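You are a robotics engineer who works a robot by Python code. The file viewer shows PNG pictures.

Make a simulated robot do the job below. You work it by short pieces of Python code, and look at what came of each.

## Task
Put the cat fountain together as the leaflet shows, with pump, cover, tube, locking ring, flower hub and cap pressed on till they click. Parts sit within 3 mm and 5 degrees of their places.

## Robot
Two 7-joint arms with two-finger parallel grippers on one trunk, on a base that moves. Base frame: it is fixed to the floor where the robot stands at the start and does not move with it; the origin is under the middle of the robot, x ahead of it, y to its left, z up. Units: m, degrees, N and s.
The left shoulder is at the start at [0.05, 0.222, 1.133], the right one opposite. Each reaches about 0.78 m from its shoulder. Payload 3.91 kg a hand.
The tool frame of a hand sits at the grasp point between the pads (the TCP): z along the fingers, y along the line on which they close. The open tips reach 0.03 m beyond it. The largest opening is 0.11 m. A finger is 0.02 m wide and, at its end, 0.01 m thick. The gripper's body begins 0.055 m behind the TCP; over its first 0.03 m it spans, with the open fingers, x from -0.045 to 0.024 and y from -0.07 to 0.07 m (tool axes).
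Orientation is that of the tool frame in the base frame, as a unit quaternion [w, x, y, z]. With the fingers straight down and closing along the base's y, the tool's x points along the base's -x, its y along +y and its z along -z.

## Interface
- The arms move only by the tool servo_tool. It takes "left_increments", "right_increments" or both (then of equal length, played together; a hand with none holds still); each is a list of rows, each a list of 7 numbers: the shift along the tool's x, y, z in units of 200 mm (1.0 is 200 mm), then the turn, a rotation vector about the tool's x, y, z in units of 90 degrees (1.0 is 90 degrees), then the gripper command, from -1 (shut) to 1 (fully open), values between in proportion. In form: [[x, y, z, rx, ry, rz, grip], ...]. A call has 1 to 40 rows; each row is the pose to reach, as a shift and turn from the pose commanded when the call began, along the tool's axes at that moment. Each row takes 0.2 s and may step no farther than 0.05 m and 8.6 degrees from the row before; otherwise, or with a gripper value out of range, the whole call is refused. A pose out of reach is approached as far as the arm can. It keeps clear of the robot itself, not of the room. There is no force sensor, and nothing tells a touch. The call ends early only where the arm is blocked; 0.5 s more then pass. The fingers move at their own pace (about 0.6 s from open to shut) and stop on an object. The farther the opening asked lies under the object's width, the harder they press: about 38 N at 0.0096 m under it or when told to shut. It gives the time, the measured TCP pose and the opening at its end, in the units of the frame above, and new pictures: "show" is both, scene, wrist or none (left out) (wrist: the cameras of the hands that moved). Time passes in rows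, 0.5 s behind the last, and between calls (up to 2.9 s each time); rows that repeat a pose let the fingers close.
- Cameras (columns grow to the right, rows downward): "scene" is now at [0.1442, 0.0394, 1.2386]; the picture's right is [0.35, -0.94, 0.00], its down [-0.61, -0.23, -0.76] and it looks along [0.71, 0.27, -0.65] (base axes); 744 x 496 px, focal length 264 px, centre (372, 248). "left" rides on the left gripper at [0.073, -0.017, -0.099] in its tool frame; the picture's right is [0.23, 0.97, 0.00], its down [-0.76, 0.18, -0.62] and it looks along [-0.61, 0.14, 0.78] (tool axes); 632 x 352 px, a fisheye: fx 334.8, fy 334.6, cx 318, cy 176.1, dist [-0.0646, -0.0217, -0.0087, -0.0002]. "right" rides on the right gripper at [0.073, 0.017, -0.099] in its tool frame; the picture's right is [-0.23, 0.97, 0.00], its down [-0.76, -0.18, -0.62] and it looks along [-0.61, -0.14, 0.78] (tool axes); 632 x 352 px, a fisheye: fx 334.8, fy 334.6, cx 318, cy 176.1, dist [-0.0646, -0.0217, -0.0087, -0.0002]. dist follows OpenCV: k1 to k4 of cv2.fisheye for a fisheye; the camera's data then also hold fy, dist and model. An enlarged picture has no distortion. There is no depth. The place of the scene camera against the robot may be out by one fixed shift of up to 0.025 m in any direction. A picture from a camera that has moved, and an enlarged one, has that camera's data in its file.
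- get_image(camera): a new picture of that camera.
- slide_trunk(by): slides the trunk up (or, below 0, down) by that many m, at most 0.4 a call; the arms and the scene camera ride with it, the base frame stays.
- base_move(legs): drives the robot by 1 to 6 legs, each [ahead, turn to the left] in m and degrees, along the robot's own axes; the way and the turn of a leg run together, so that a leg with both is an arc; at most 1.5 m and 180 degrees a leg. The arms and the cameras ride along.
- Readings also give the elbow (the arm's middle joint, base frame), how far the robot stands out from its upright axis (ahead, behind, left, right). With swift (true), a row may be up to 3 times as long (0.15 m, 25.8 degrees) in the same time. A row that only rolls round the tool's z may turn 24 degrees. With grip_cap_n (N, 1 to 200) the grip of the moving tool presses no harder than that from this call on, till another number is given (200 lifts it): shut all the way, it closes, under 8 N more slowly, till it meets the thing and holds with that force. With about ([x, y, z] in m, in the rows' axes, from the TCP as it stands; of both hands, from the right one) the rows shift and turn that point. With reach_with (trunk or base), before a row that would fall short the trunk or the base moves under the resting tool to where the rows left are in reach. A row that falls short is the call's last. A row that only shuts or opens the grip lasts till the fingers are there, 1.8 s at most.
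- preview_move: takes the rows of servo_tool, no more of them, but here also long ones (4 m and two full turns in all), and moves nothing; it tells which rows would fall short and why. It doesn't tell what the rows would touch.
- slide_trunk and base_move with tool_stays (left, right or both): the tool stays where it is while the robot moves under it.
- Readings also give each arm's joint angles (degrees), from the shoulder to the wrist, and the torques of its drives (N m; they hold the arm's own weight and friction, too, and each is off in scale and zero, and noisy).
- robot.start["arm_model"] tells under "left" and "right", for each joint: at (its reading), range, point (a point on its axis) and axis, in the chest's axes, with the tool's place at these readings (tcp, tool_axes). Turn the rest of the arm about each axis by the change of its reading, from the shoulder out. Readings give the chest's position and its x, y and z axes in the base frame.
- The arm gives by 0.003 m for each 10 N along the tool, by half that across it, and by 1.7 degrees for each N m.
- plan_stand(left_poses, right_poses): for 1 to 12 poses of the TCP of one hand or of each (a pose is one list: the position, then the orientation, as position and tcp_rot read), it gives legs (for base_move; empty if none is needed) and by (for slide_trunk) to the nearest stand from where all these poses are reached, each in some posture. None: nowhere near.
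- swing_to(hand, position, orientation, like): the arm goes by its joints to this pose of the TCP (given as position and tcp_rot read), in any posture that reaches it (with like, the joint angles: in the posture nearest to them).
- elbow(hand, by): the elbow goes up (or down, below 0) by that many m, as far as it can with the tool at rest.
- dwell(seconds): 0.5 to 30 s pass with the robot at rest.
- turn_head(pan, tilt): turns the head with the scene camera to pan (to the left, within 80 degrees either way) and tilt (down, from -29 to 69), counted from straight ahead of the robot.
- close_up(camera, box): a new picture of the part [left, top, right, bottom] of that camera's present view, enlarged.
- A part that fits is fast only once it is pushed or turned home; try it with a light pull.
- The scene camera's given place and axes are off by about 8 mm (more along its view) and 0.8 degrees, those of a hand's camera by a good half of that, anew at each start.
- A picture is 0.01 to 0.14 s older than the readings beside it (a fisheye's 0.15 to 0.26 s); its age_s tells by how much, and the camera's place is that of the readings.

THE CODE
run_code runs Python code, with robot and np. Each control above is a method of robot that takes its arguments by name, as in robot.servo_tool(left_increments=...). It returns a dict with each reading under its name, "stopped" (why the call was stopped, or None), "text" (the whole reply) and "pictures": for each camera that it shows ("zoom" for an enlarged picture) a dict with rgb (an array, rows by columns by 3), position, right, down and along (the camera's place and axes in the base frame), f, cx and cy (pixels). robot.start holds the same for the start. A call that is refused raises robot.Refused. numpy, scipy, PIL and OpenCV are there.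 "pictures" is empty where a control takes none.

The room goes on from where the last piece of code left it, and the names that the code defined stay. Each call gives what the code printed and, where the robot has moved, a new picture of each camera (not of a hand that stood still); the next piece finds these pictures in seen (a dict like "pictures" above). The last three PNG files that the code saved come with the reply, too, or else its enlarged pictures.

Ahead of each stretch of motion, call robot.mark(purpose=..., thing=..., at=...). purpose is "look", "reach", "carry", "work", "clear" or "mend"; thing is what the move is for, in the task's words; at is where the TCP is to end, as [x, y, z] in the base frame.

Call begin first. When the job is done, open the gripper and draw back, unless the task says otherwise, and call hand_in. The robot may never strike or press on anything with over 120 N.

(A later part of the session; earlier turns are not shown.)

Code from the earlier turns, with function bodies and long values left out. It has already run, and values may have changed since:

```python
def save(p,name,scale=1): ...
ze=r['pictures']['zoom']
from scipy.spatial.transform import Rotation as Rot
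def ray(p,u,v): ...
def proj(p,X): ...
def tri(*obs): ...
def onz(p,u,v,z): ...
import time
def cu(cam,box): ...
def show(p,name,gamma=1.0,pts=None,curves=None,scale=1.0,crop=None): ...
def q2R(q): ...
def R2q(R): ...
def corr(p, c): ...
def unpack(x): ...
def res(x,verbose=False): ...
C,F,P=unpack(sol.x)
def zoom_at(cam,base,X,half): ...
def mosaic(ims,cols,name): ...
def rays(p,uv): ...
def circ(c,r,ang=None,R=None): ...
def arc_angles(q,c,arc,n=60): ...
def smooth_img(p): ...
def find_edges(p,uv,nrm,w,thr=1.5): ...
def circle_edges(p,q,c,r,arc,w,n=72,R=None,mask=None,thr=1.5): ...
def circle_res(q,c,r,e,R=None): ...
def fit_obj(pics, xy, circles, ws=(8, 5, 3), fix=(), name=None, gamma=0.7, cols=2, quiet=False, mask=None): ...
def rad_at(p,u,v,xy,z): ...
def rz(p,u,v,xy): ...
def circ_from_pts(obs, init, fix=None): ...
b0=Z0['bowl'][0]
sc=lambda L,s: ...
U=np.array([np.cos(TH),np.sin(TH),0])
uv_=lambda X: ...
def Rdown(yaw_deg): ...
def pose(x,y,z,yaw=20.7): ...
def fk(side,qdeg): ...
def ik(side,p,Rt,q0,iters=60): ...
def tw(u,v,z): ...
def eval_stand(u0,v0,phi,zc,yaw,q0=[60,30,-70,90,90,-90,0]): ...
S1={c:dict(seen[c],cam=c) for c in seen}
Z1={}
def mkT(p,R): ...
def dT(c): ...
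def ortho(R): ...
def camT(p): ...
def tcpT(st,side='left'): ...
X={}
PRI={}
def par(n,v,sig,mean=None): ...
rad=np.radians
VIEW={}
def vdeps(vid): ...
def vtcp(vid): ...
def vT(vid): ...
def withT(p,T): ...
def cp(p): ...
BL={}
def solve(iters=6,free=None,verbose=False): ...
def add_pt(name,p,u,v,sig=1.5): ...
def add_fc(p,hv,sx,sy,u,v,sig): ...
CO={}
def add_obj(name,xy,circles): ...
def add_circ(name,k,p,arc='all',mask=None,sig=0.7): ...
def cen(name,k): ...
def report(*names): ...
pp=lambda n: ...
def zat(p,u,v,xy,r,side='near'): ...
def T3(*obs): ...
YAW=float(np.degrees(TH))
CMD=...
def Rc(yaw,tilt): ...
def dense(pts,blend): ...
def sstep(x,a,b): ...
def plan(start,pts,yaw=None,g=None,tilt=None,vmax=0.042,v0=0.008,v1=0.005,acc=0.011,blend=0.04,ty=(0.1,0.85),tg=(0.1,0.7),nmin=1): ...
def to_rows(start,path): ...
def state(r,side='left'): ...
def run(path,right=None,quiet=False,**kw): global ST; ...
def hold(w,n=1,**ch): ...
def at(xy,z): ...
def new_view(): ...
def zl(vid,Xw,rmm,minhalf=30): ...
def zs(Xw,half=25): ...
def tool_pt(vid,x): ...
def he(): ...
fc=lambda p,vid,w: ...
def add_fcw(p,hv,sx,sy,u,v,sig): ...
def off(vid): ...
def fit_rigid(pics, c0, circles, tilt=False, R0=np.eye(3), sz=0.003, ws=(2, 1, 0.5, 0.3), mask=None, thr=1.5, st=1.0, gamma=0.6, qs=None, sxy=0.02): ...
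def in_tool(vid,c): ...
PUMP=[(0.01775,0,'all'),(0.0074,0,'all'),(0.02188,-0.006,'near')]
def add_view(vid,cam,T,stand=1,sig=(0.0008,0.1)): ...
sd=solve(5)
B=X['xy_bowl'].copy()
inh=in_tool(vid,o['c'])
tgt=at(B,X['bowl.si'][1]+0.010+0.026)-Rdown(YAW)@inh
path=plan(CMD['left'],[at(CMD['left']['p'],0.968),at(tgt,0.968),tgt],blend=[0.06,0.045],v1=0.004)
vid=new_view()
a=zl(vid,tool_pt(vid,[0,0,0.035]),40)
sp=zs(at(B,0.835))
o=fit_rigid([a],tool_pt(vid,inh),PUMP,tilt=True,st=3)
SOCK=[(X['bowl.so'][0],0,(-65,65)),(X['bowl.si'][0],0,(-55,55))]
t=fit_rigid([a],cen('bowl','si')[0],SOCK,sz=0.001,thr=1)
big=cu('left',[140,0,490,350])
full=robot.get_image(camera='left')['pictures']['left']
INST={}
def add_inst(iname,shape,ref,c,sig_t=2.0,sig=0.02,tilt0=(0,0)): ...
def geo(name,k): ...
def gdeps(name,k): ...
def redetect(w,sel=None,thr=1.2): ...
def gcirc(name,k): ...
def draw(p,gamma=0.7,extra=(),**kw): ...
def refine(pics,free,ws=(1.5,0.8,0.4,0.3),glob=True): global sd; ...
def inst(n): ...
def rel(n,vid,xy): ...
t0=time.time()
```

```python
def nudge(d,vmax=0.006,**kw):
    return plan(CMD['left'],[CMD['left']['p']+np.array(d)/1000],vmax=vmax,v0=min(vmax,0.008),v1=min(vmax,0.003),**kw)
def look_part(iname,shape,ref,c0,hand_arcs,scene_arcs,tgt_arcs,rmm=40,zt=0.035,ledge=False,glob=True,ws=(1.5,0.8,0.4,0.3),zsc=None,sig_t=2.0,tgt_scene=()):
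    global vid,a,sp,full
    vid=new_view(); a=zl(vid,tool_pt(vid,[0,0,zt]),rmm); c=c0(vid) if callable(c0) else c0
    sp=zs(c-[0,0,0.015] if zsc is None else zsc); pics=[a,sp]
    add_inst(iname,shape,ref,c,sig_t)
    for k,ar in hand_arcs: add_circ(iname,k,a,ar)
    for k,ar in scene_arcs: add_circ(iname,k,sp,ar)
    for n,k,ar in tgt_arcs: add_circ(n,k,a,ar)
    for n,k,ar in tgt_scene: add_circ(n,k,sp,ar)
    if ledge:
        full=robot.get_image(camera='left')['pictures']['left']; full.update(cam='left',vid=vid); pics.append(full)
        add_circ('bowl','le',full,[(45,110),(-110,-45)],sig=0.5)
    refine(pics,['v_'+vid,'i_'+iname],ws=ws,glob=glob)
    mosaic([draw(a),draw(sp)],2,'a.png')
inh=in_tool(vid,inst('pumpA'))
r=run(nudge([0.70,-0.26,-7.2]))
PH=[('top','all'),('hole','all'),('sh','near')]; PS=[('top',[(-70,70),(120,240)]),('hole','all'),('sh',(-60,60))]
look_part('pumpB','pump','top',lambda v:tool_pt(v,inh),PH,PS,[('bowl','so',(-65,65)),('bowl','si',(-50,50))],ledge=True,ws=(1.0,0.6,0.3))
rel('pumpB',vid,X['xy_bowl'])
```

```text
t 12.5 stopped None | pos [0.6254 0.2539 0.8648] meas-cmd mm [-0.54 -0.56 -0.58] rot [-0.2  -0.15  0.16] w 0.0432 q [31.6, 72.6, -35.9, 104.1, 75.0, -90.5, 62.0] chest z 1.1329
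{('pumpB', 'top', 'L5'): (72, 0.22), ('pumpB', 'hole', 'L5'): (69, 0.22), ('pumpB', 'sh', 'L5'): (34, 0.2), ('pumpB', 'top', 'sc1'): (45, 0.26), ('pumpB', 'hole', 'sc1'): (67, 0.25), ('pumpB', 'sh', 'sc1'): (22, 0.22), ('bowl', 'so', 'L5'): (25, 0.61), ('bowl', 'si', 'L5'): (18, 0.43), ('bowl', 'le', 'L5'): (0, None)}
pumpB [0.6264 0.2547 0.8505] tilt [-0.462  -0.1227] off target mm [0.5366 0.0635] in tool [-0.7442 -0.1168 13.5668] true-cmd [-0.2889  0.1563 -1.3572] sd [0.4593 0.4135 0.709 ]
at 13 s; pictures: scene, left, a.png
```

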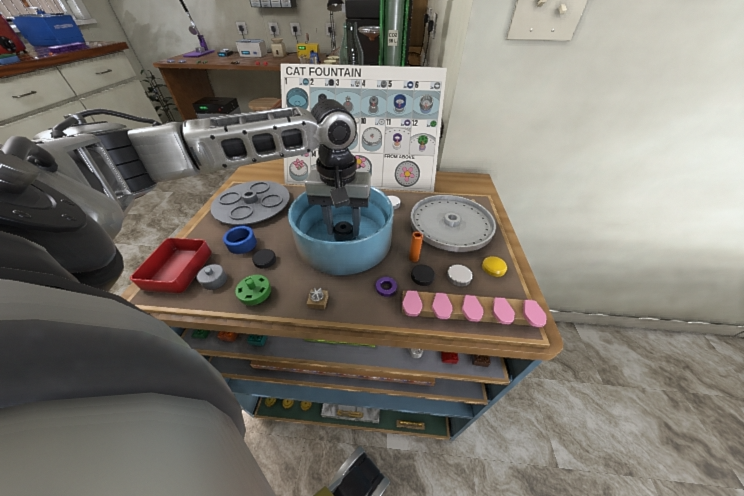

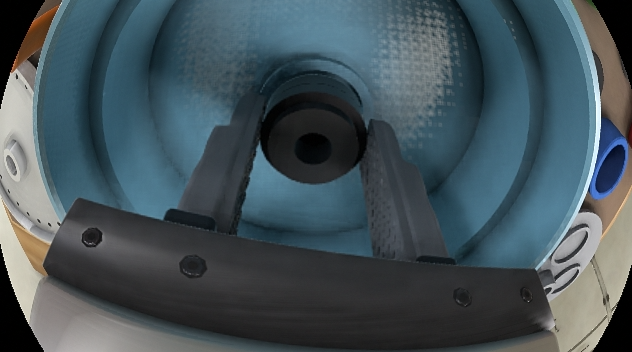

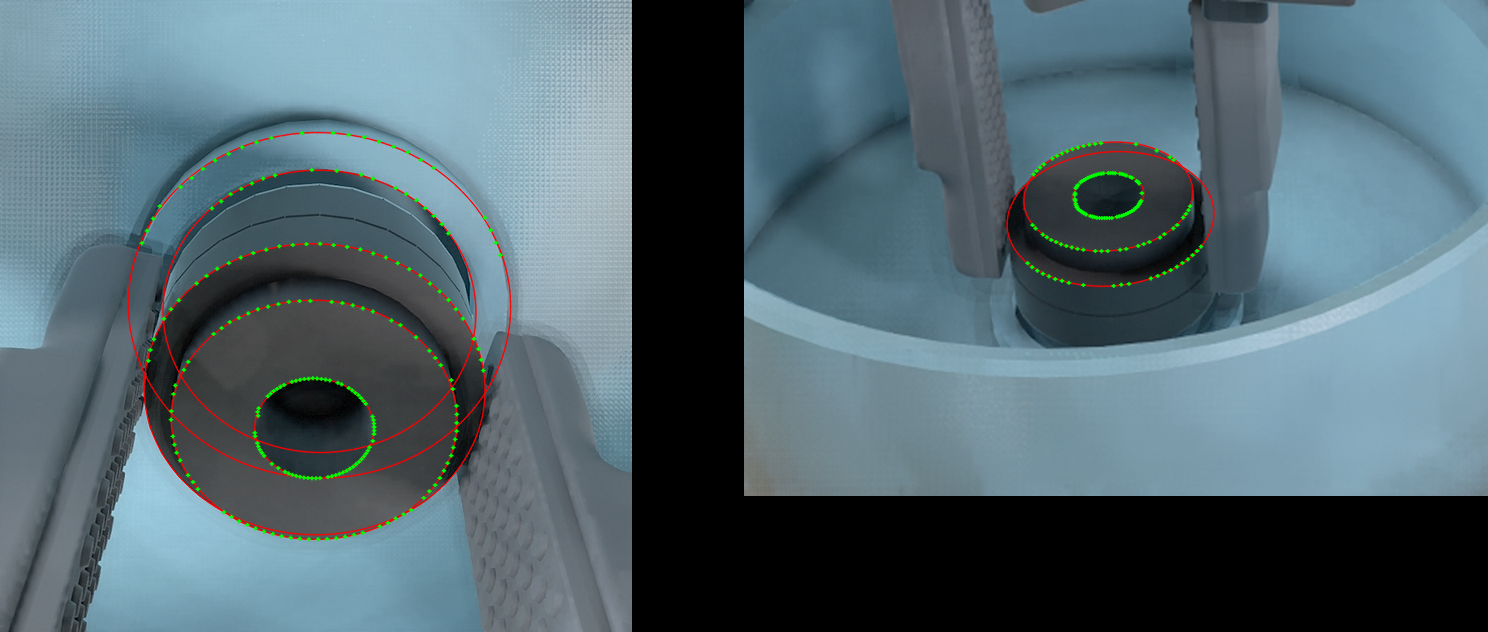

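```python
refine([a,sp,full],['v_'+vid,'i_pumpB'],ws=(2.0,1.0,0.6,0.4))
rel('pumpB',vid,X['xy_bowl']); rel('pumpA','L4',X['xy_bowl']); report('bowl'); print(X['v_'+vid][:3]*1000,np.degrees(X['v_'+vid][3:]))
a2=zl(vid,at(X['xy_bowl'],0.825)-U*0.012,26)
x=X['i_pumpB']; Rp=Rot.from_rotvec([x[3],x[4],0]).as_matrix()
mosaic([show(a2,None,0.6,curves=[proj(cp(a2),gcirc('bowl','si')),proj(cp(a2),gcirc('bowl','so')),(proj(cp(a2),circ(x[:3]-Rp[:,2]*0.0252,0.02186,None,Rp)),(255,255,0))]),show(a2,None,0.6),draw(full)],2,'a.png')
```

```text
{('pumpB', 'top', 'L5'): (78, 0.22), ('pumpB', 'hole', 'L5'): (80, 0.25), ('pumpB', 'sh', 'L5'): (34, 0.19), ('pumpB', 'top', 'sc1'): (51, 0.18), ('pumpB', 'hole', 'sc1'): (63, 0.17), ('pumpB', 'sh', 'sc1'): (16, 0.18), ('bowl', 'so', 'L5'): (25, 0.59), ('bowl', 'si', 'L5'): (20, 0.38), ('bowl', 'le', 'L5'): (4, 0.5)}
pumpB [0.6265 0.2548 0.8504] tilt [-0.3579  0.0277] off target mm [0.5518 0.1277] in tool [-0.7472 -0.131  13.5698] true-cmd [-0.2748  0.2152 -1.4097] sd [0.4593 0.4131 0.7083]
pumpA [0.6253 0.255  0.8587] tilt [-0.1957  0.1634] off target mm [-0.6285  0.3507] in tool [-0.7567 -0.1766 13.5762] true-cmd [-0.7924  0.1895 -0.2855] sd [0.4562 0.4121 0.7033]
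bowl [0.6259 0.2546] so(r 27.39 z 823.9) si(r 22.48 z 823.8) le(r 86.69 z 865.0) ri(r 96.00 z 895.0)
[-0.531   0.6257  0.8238] [ 0.0379 -0.014  -0.0012]
at 13 s; pictures: a.png
```

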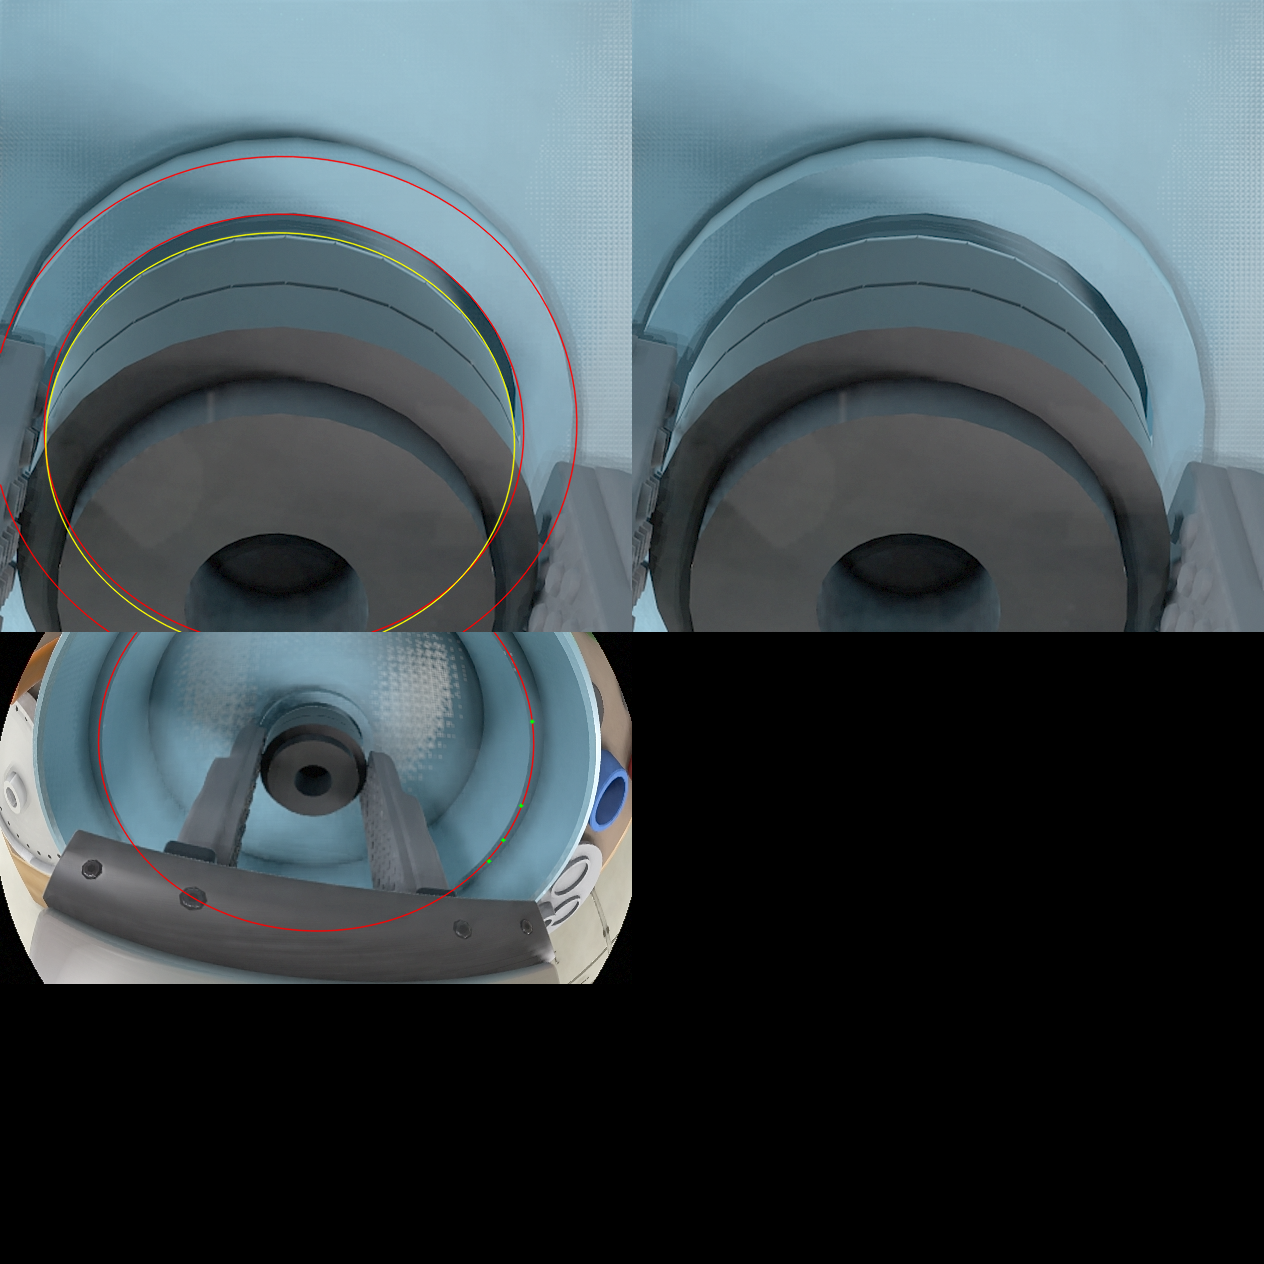

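```python
spA=[o['p'] for k,o in CO.items() if k[0]=='pumpA' and o['p']['vid']=='sc1'][0]; aA=[o['p'] for k,o in CO.items() if k[0]=='pumpA' and o['p']['vid']=='L4'][0]; fullA=[o['p'] for k,o in CO.items() if k[1]=='le' and o['p']['vid']=='L4'][0]
SOCK=[(X['bowl.so'][0],0,(-65,65)),(X['bowl.si'][0],0,(-55,55))]
for p in (aA,a,a2):
    t=fit_rigid([p],cen('bowl','si')[0],SOCK,sz=0.01,thr=1); print((t['c']-cen('bowl','si')[0])*1000,t['res'])
bs=cu('scene',[0,0,744,496]); 
nb=zoom_at('scene',S1['scene'],P['bowl'],52); nb['vid']='sc1'
ob=Z1['bowl']['scene']; print(nb['cx'],ob['cx'],nb['cy'],ob['cy'],nb['f'],ob['f'])
cv=lambda p:[proj(cp(p),circ(at(X['xy_bowl'],0.8955),0.1018)),proj(cp(p),circ(at(X['xy_bowl'],0.813),0.1018)),proj(cp(p),gcirc('bowl','le'))]
mosaic([show(ob,None,1,curves=cv(ob)),show(nb,None,1,curves=cv(nb))],2,'a.png')
mosaic([show(p,None,0.8,scale=2.2,curves=cv(p)) for p in (fullA,full)],1,'b.png')
```

```text
[-0.0105 -0.0404  0.1164] 0.1969092339261778
[ 0.5779  0.5549 -2.3136] 0.23092420395962482
[ 0.5356  0.5188 -2.0626] 0.29092290505850915
507.4 509.8 369.6 372.5 1258.6 1258.6
at 13 s; pictures: a.png, b.png
```

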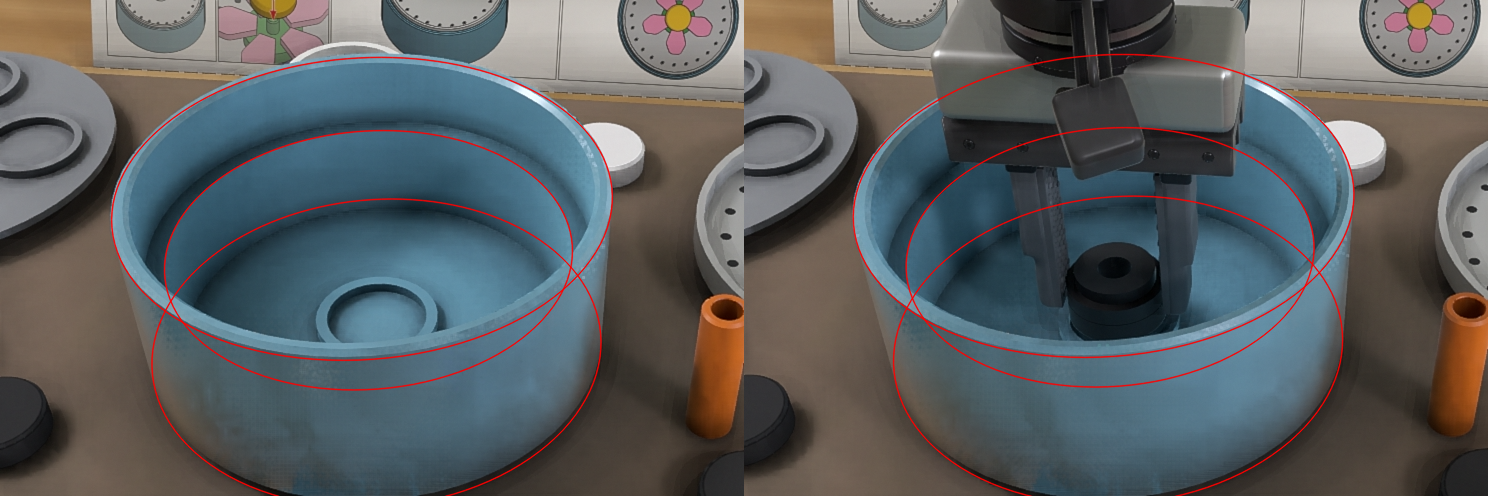

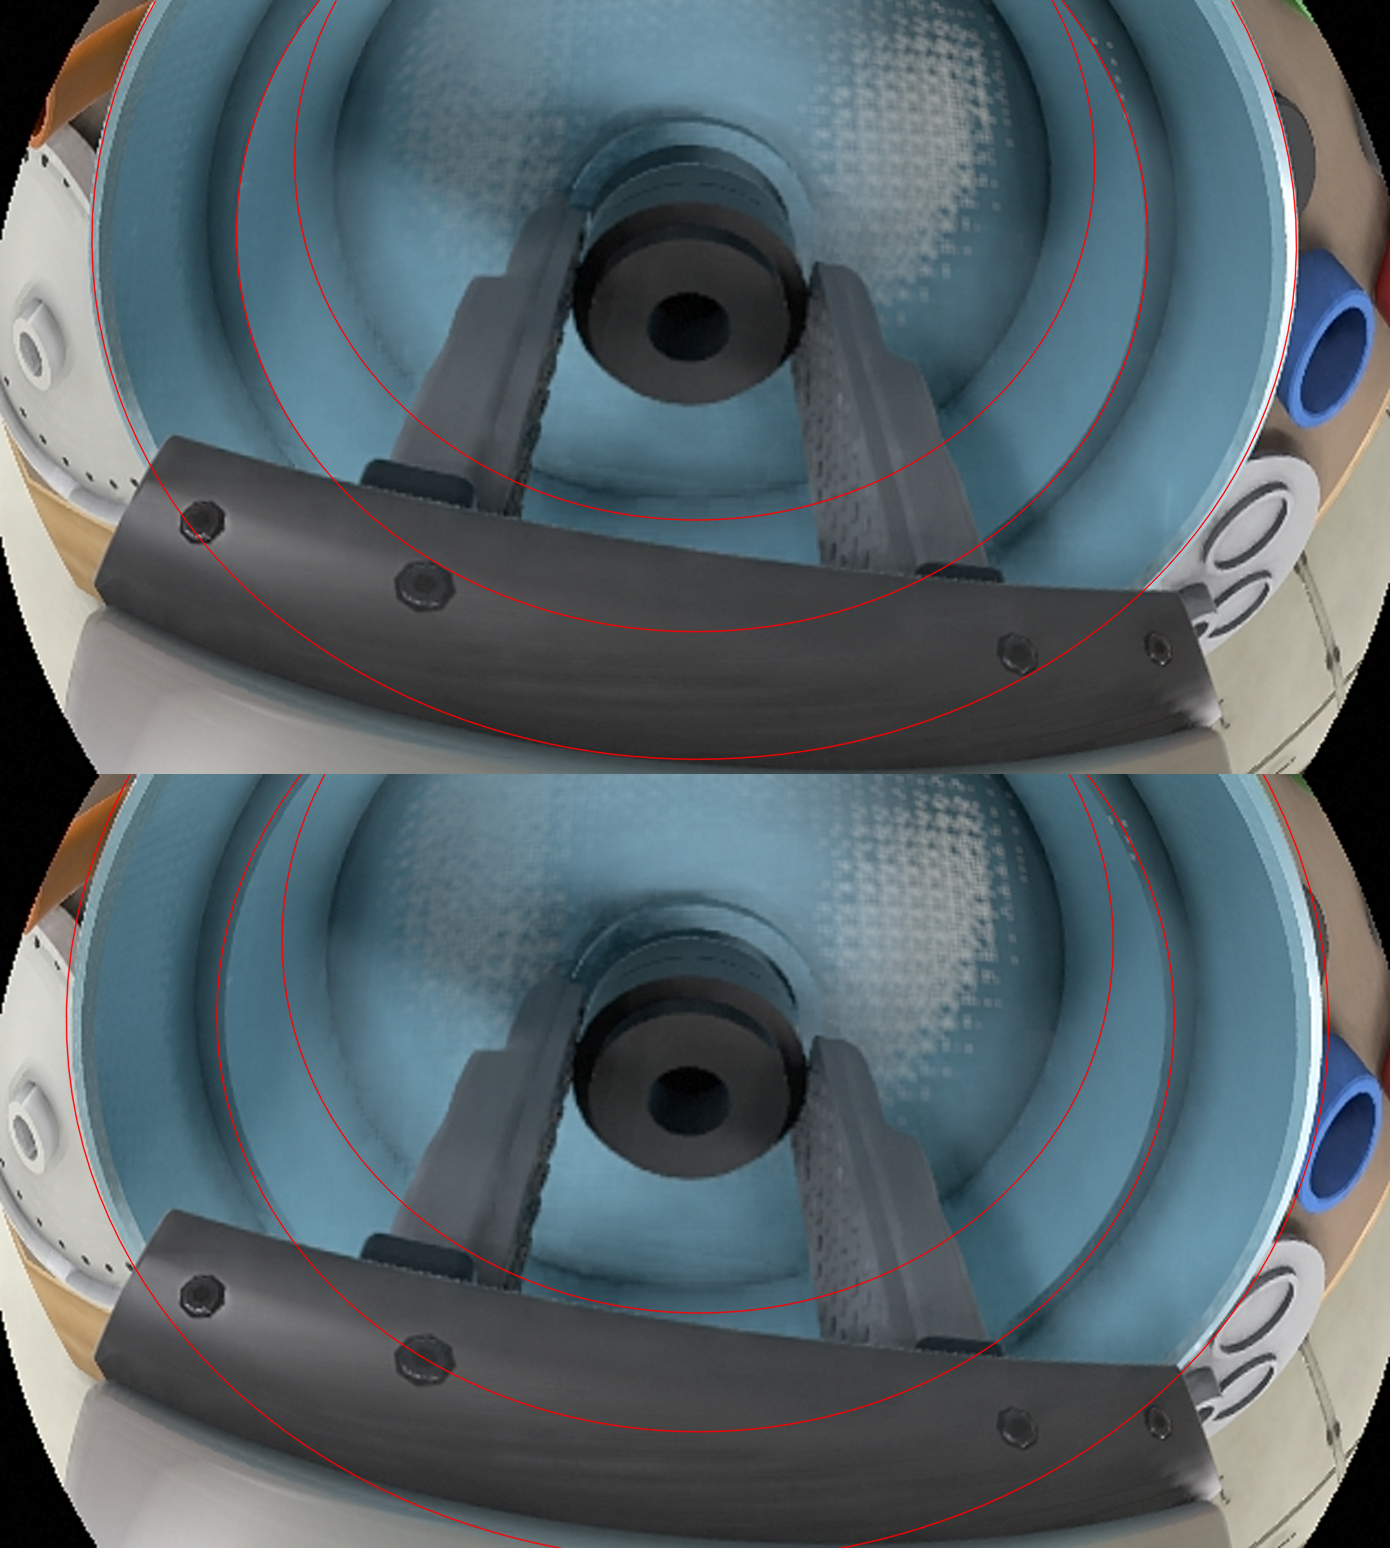

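```python
def drop_view(vid,iname=None):
    for k in [k for k in CO if CO[k]['p']['vid']==vid or k[0]==iname]: CO.pop(k); BL.pop(k,None)
    if iname: X.pop('i_'+iname,None); PRI.pop('i_'+iname,None)
drop_view('L5','pumpB'); sd=solve(3)
ST=robot.dwell(seconds=0.5); state(ST)
look_part('pumpB','pump','top',lambda v:tool_pt(v,inh),PH,PS,[('bowl','so',(-65,65)),('bowl','si',(-50,50))],ledge=True,ws=(1.5,1.0,0.6,0.3))
rel('pumpB',vid,X['xy_bowl']);rel('pumpA','L4',X['xy_bowl'])
SOCK=[(X['bowl.so'][0],0,(-65,65)),(X['bowl.si'][0],0,(-55,55))]
t=fit_rigid([a],cen('bowl','si')[0],SOCK,sz=0.01,thr=1); print((t['c']-cen('bowl','si')[0])*1000,t['res'])
```

```text
t 13.0 stopped None | pos [0.6254 0.254  0.8649] meas-cmd mm [-0.54 -0.46 -0.48] rot [-0.18 -0.27  0.16] w 0.0432 q [31.6, 72.6, -35.9, 104.1, 75.0, -90.5, 62.0] chest z 1.1329
{('pumpB', 'top', 'L6'): (79, 0.24), ('pumpB', 'hole', 'L6'): (80, 0.33), ('pumpB', 'sh', 'L6'): (35, 0.19), ('pumpB', 'top', 'sc1'): (52, 0.18), ('pumpB', 'hole', 'sc1'): (58, 0.19), ('pumpB', 'sh', 'sc1'): (24, 0.15), ('bowl', 'so', 'L6'): (25, 0.29), ('bowl', 'si', 'L6'): (21, 0.19), ('bowl', 'le', 'L6'): (22, 0.19)}
pumpB [0.6258 0.2545 0.8512] tilt [-0.2934  0.1069] off target mm [-0.5053 -0.2687] in tool [-0.7682 -0.1658 13.6066] true-cmd [-0.9542 -0.0341 -0.621 ] sd [0.4591 0.413  0.7087]
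pumpA [0.6256 0.2551 0.8584] tilt [-0.2268  0.1256] off target mm [-0.684   0.3443] in tool [-0.7718 -0.1811 13.604 ] true-cmd [-0.441   0.3255 -0.5343] sd [0.4567 0.4123 0.7045]
[-2.2861 -0.812   9.1628] 0.4940156215514267
at 13 s; pictures: scene, a.png
```

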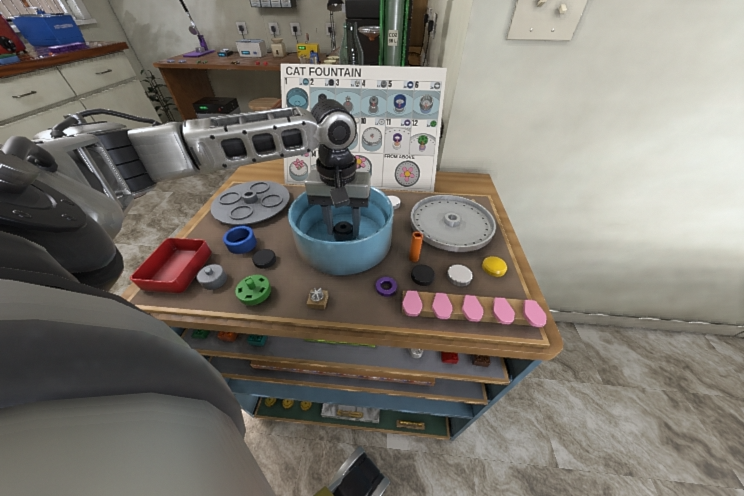

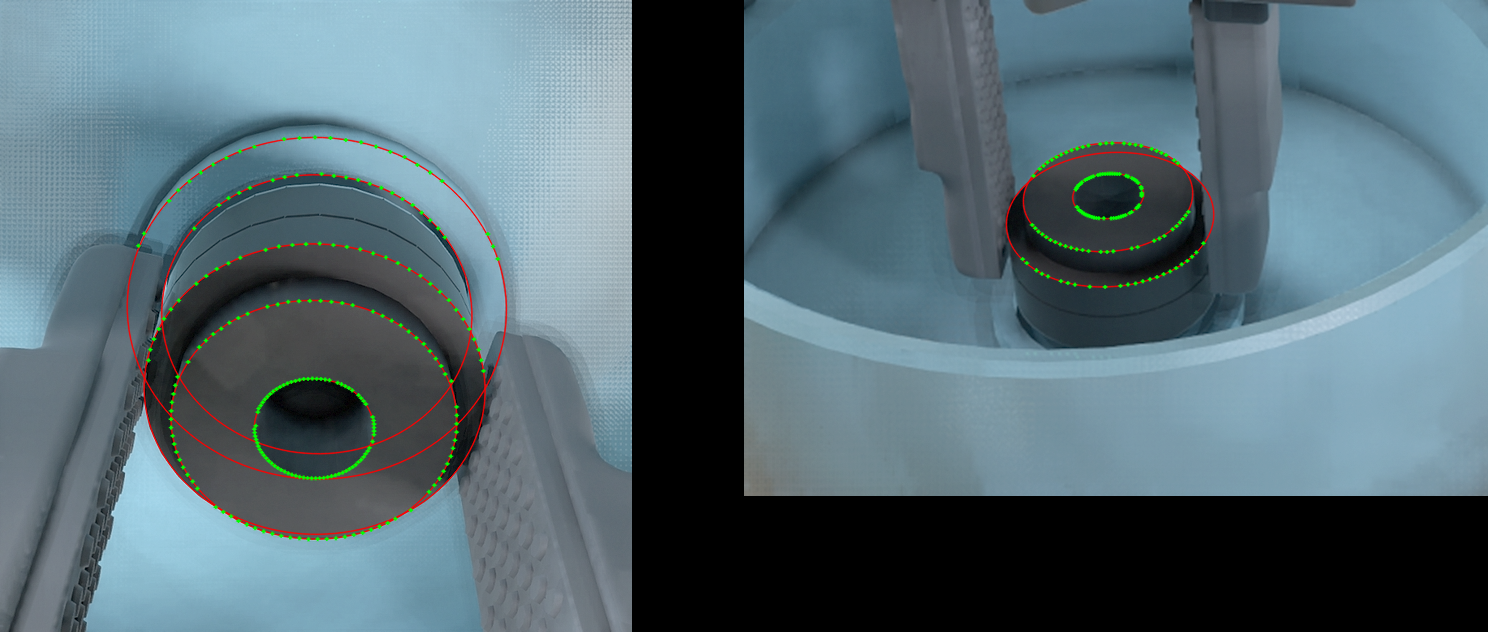

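```python
robot.mark(purpose='work',thing='pump',at=[0.6262,0.2548,0.857])
p0=CMD['left']['p']+[0.0005,0.0003,0]
path=[dict(CMD['left'],p=p0-[0,0,d/1000]) for d in (1.0,3.5,6.5,9.5,12,14,14,14)]
r=run(path); print(r['left_joint torques'])
look_part('pumpC','pump','top',lambda v:tool_pt(v,inh),PH,PS,[('bowl','so',(-65,65))],ledge=True,ws=(1.5,1.0,0.6,0.3),glob=False)
rel('pumpC',vid,X['xy_bowl'])
```

```text
t 14.7 stopped None | pos [0.6261 0.2558 0.8587] meas-cmd mm [-0.34  1.04  7.32] rot [-0.07 -0.25  0.16] w 0.0432 q [31.1, 72.0, -36.3, 103.2, 74.2, -89.7, 61.6] chest z 1.1336
[5.48, 7.01, 5.39, 0.68, -0.61, 1.27, 0.02]
{('pumpC', 'top', 'L7'): (64, 0.52), ('pumpC', 'hole', 'L7'): (80, 0.49), ('pumpC', 'sh', 'L7'): (26, 0.3), ('pumpC', 'top', 'sc1'): (29, 0.16), ('pumpC', 'hole', 'sc1'): (35, 0.49), ('pumpC', 'sh', 'sc1'): (23, 0.19), ('bowl', 'so', 'L7'): (9, 0.87), ('bowl', 'le', 'L7'): (23, 0.7)}
pumpC [0.6269 0.2551 0.8438] tilt [ 1.1862 -0.3719] off target mm [0.5629 0.3692] in tool [-0.9666 -0.1305 14.0803] true-cmd [-0.555   0.1564  6.4457] sd [0.1021 0.0806 0.1211]
at 15 s; pictures: scene, left, a.png
```

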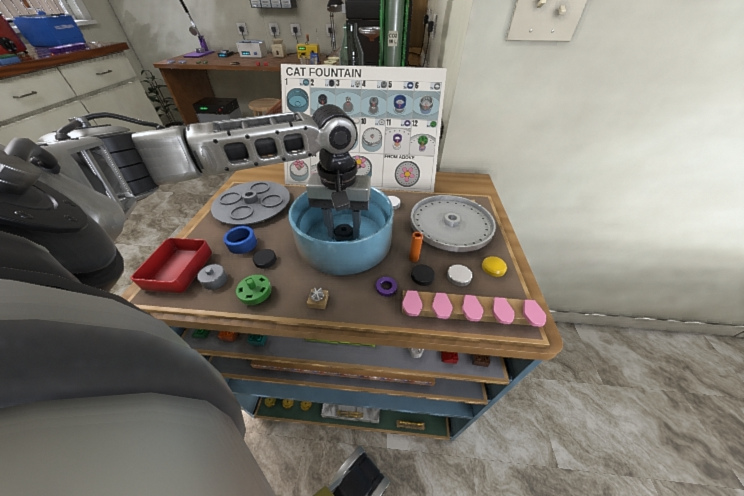

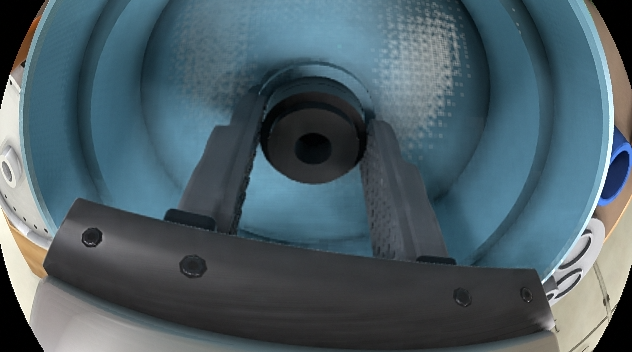

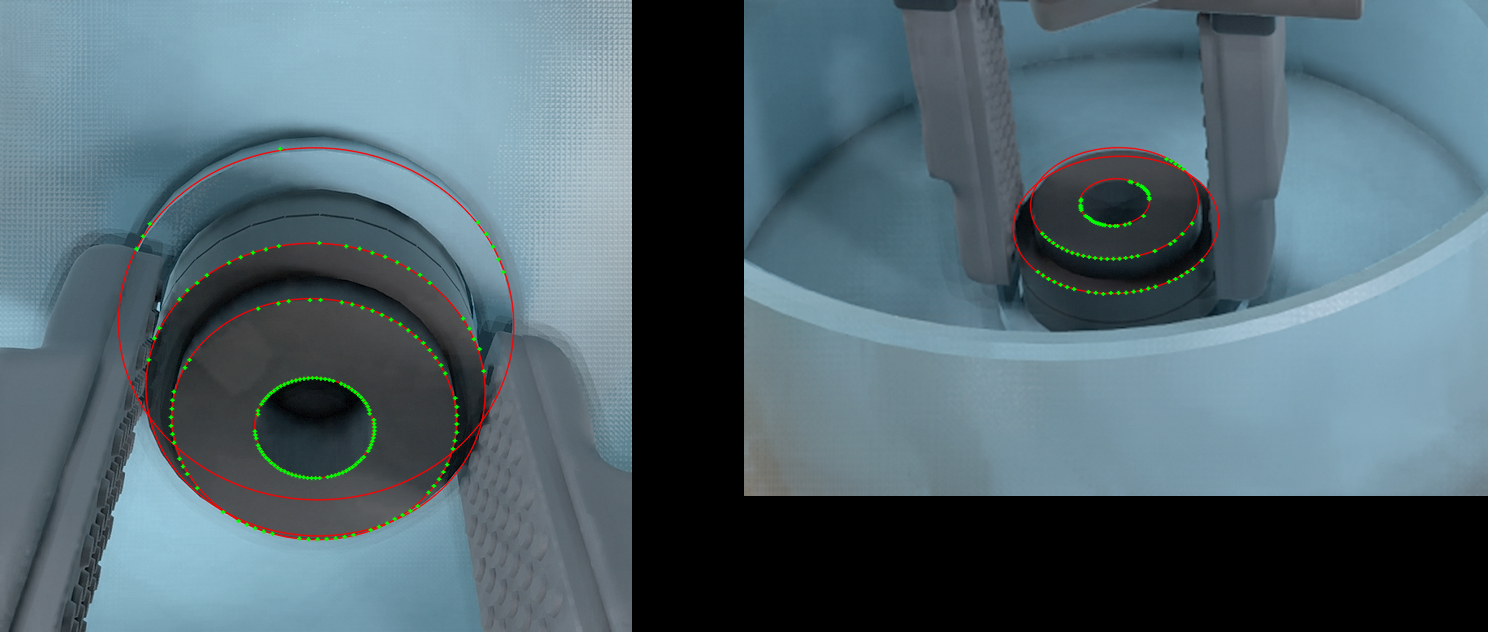

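```python
def force(r,r0,side='left'):
    q=r[side+'_joint angles']; pp_,RR,pts,axs=fk(side,q)
    J=np.concatenate([np.cross(axs,pp_-pts).T,axs.T])
    dt=np.array(r[side+'_joint torques'])-np.array(r0[side+'_joint torques'])
    wts=np.array([1,1,1,1.5,3,3,3])
    F_=np.linalg.lstsq(J[:3].T*wts[:,None],dt*wts,rcond=None)[0]
    return np.round(np.array(r['chest axes']).T@F_,1)   # force of the hand on the world
r0=VIEW['L6']['st']; print('press',force(ST,r0), 'free',force(VIEW['L4']['st'],r0))
p0=CMD['left']['p']
path=[dict(CMD['left'],p=p0+[0,0,d/1000]) for d in (4,7.5,9.5,9.5,9.5)]
r=run(path); print('pull',force(r,r0))
look_part('pumpD','pump','top',lambda v:tool_pt(v,inh),PH,[],[('bowl','so',(-65,65))],ledge=True,ws=(2,1.5,1.0,0.6,0.3),glob=False)
rel('pumpD',vid,X['xy_bowl'])
nb=zoom_at('scene',S1['scene'],P['bowl'],52); nb['vid']='sc1'; show(nb,'b.png',1,curves=cv(nb),scale=1.5)
```

```text
press [  7.2  -1.7 -11.7] free [-0.4 -0.   0.6]
t 15.8 stopped None | pos [0.6263 0.2559 0.8587] meas-cmd mm [-0.14  1.14 -2.18] rot [-0.23 -0.04  0.16] w 0.0432 q [31.1, 72.1, -36.2, 103.3, 74.5, -89.8, 61.6] chest z 1.1337
pull [4.  1.7 2.2]
{('pumpD', 'top', 'L8'): (69, 0.22), ('pumpD', 'hole', 'L8'): (77, 0.25), ('pumpD', 'sh', 'L8'): (36, 0.24), ('bowl', 'so', 'L8'): (16, 0.71), ('bowl', 'le', 'L8'): (25, 0.61)}
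pumpD [0.6269 0.2556 0.8451] tilt [-0.1758 -0.065 ] off target mm [0.5733 0.8   ] in tool [-0.6046 -0.1728 13.4653] true-cmd [-0.173   0.8226 -2.3045] sd [0.1038 0.0914 0.2216]
at 16 s; pictures: scene, a.png, b.png
```

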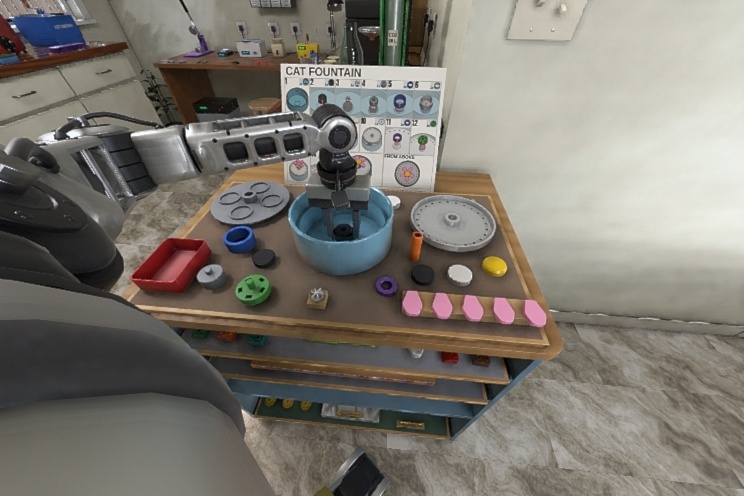

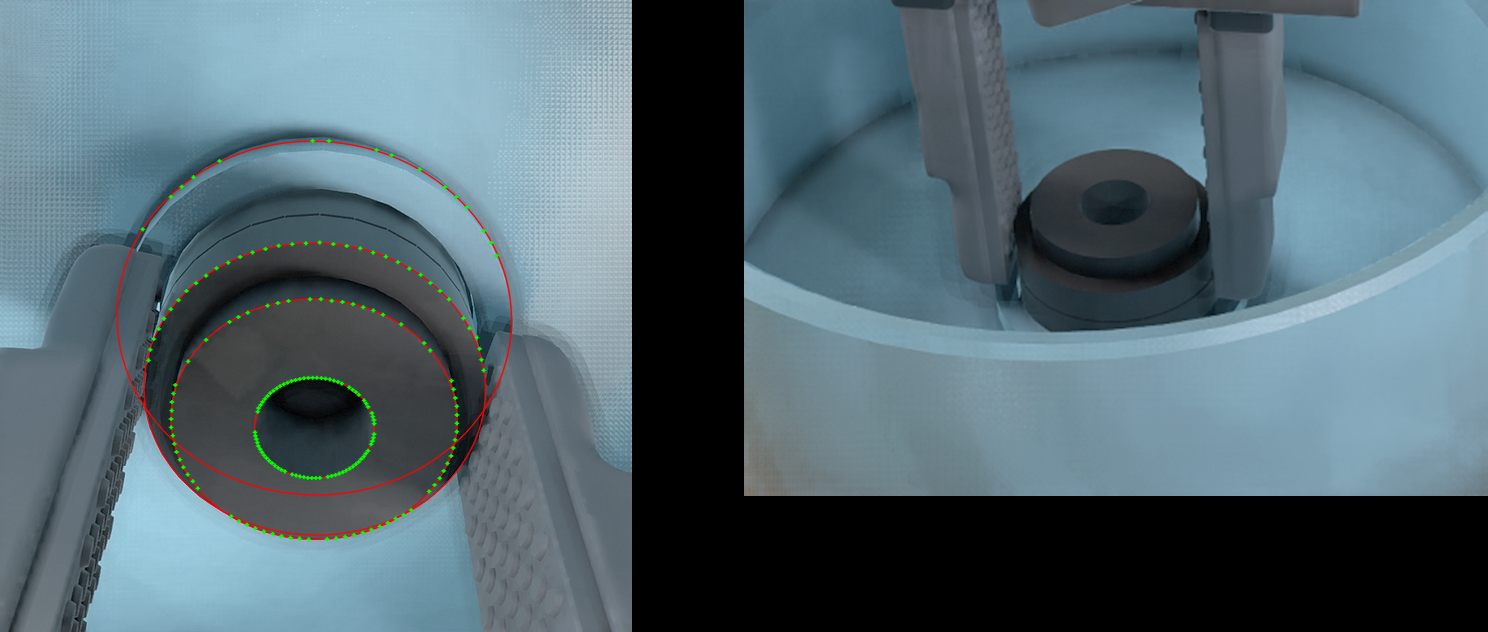

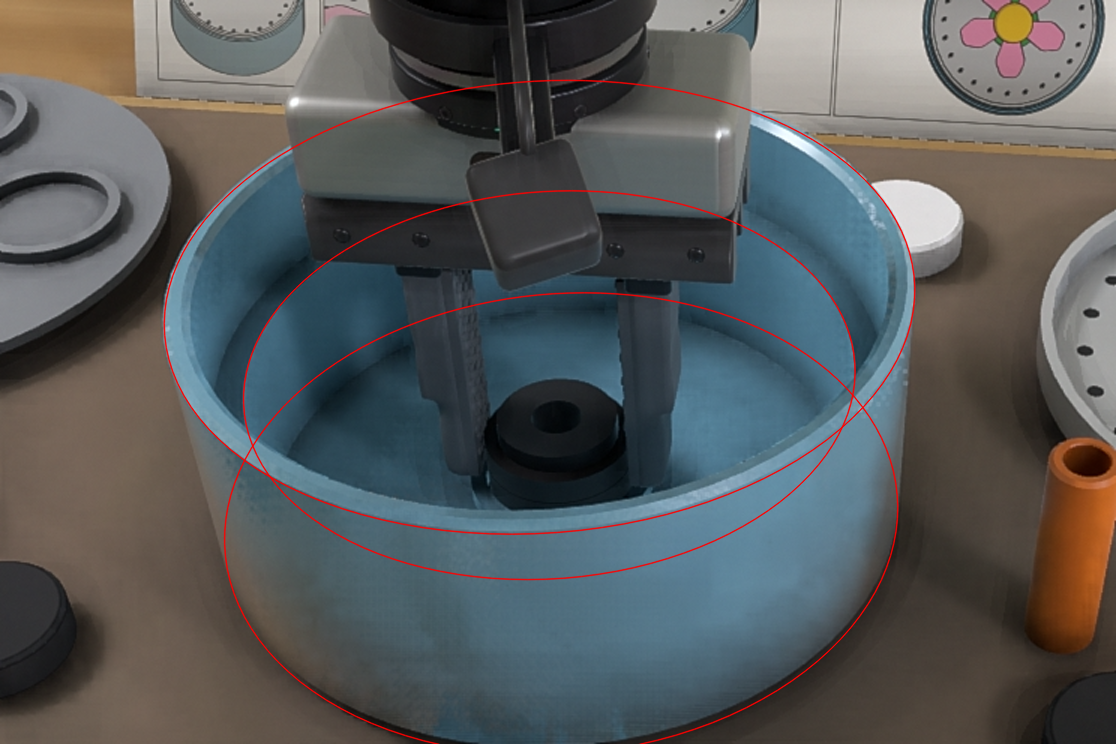

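```python
aD=a; vD=vid
p0=CMD['left']['p']
r=run([dict(CMD['left'],p=p0+[0,0,0.002])]*3); print('pull',force(r,r0))
vid=new_view(); a=zl(vid,tool_pt(vid,[0,0,0.035]),40)
nb2=zoom_at('scene',S1['scene'],P['bowl'],52); nb2['vid']='sc1'
def diffim(p,q,k=4): return np.clip(128+k*(p['rgb'].astype(float)-q['rgb'].astype(float)),0,255).astype(np.uint8)
print(a['cx'],aD['cx'],a['cy'],aD['cy'],nb['cx'],nb2['cx'],nb['cy'],nb2['cy'])
mosaic([show(a,None,0.6),diffim(a,aD),show(nb2,None,1),diffim(nb2,nb)],2,'a.png')
```

```text
t 16.5 stopped None | pos [0.6263 0.2559 0.8587] meas-cmd mm [-0.14  1.14 -4.18] rot [-0.25  0.07  0.16] w 0.0432 q [31.1, 72.1, -36.2, 103.3, 74.6, -89.8, 61.6] chest z 1.1337
pull [3.  1.9 6.4]
328.4 328.4 513.0 513.0 507.4 507.4 369.1 369.1
at 17 s; pictures: scene, a.png
```

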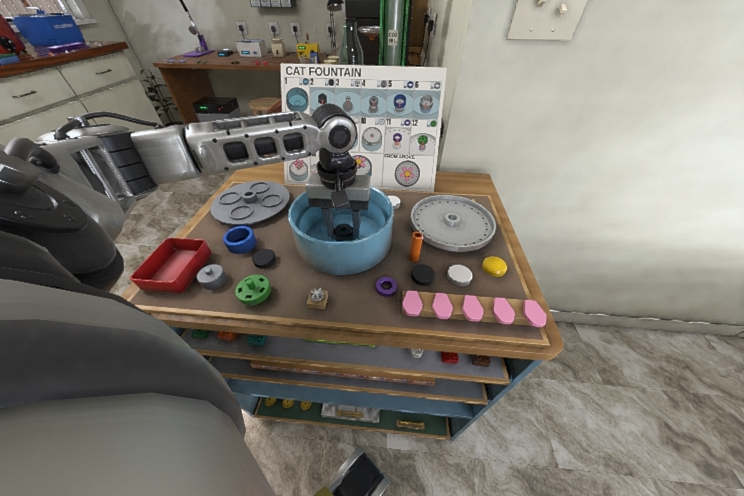

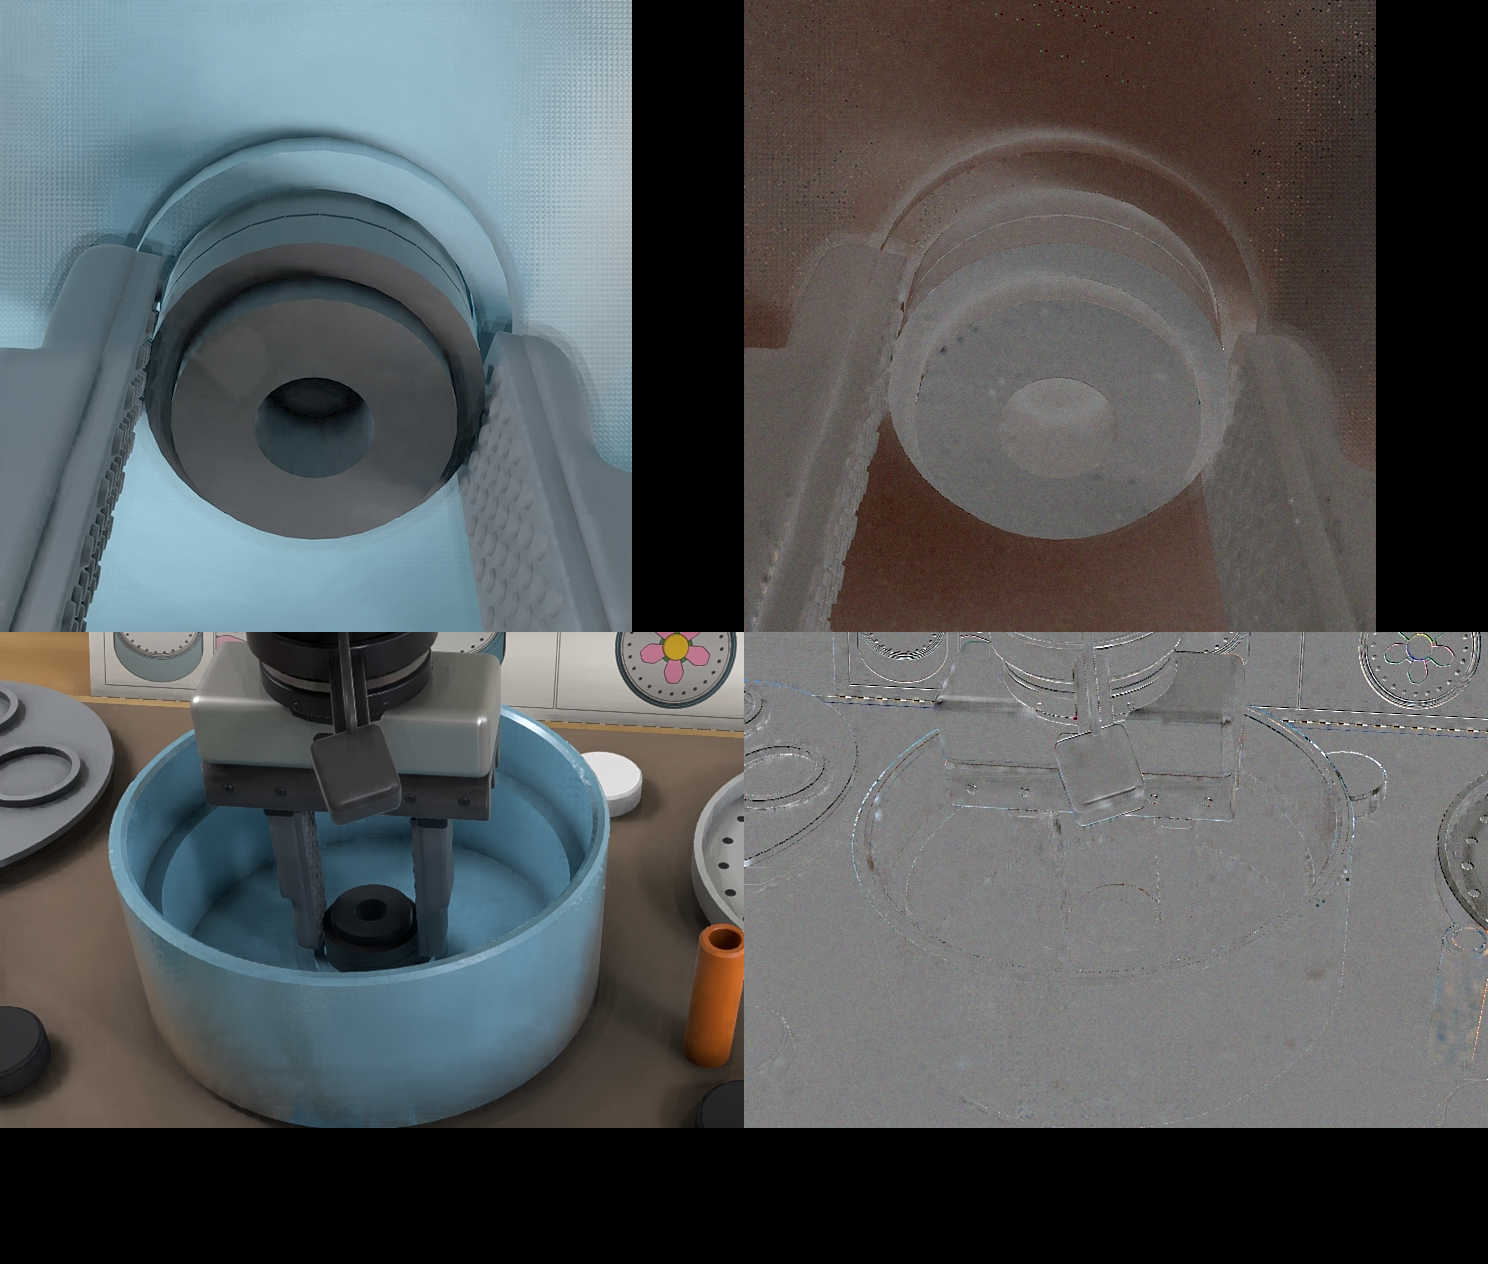

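```python
drop_view('L7','pumpC'); drop_view('L8','pumpD'); sd=solve(3)
ixy=X['p_imp'].copy(); print(ixy)
robot.mark(purpose='clear',thing='pump',at=[0.626,0.255,0.945])
w0=dict(CMD['left']); w0['p']=w0['p']-[0,0,0.0036]
pre=[w0,dict(w0,g=0.056)]
r=run(pre,quiet=True)
robot.mark(purpose='reach',thing='impeller',at=[float(ixy[0]),float(ixy[1]),0.856])
path=plan(CMD['left'],[at(B,0.948),at(ixy,0.948),at(ixy,0.888)],g=0.040,blend=[0.035,0.035],tg=(0.35,0.7),v1=0.004)
path+=hold(path[-1],1)
r=run(path)
vid=new_view(); a=zl(vid,ixy-[0,0,0.01],26); sp=zs(at(B,0.835)); sp2=zs(ixy)
mosaic([show(a,None,0.9,pts=proj(cp(a),ixy)),show(sp,None,0.6),show(sp2,None,0.9)],2,'a.png')
```

```text
[0.4703 0.2155 0.8373]
t 19.8 stopped None | pos [0.4715 0.2142 0.8884] meas-cmd mm [ 1.25 -1.29  0.4 ] rot [-0.23 -0.04  0.05] w 0.0399 q [28.4, 95.3, -46.1, 141.1, 79.3, -75.2, 87.4] chest z 1.1356
at 20 s; pictures: scene, left, a.png
```

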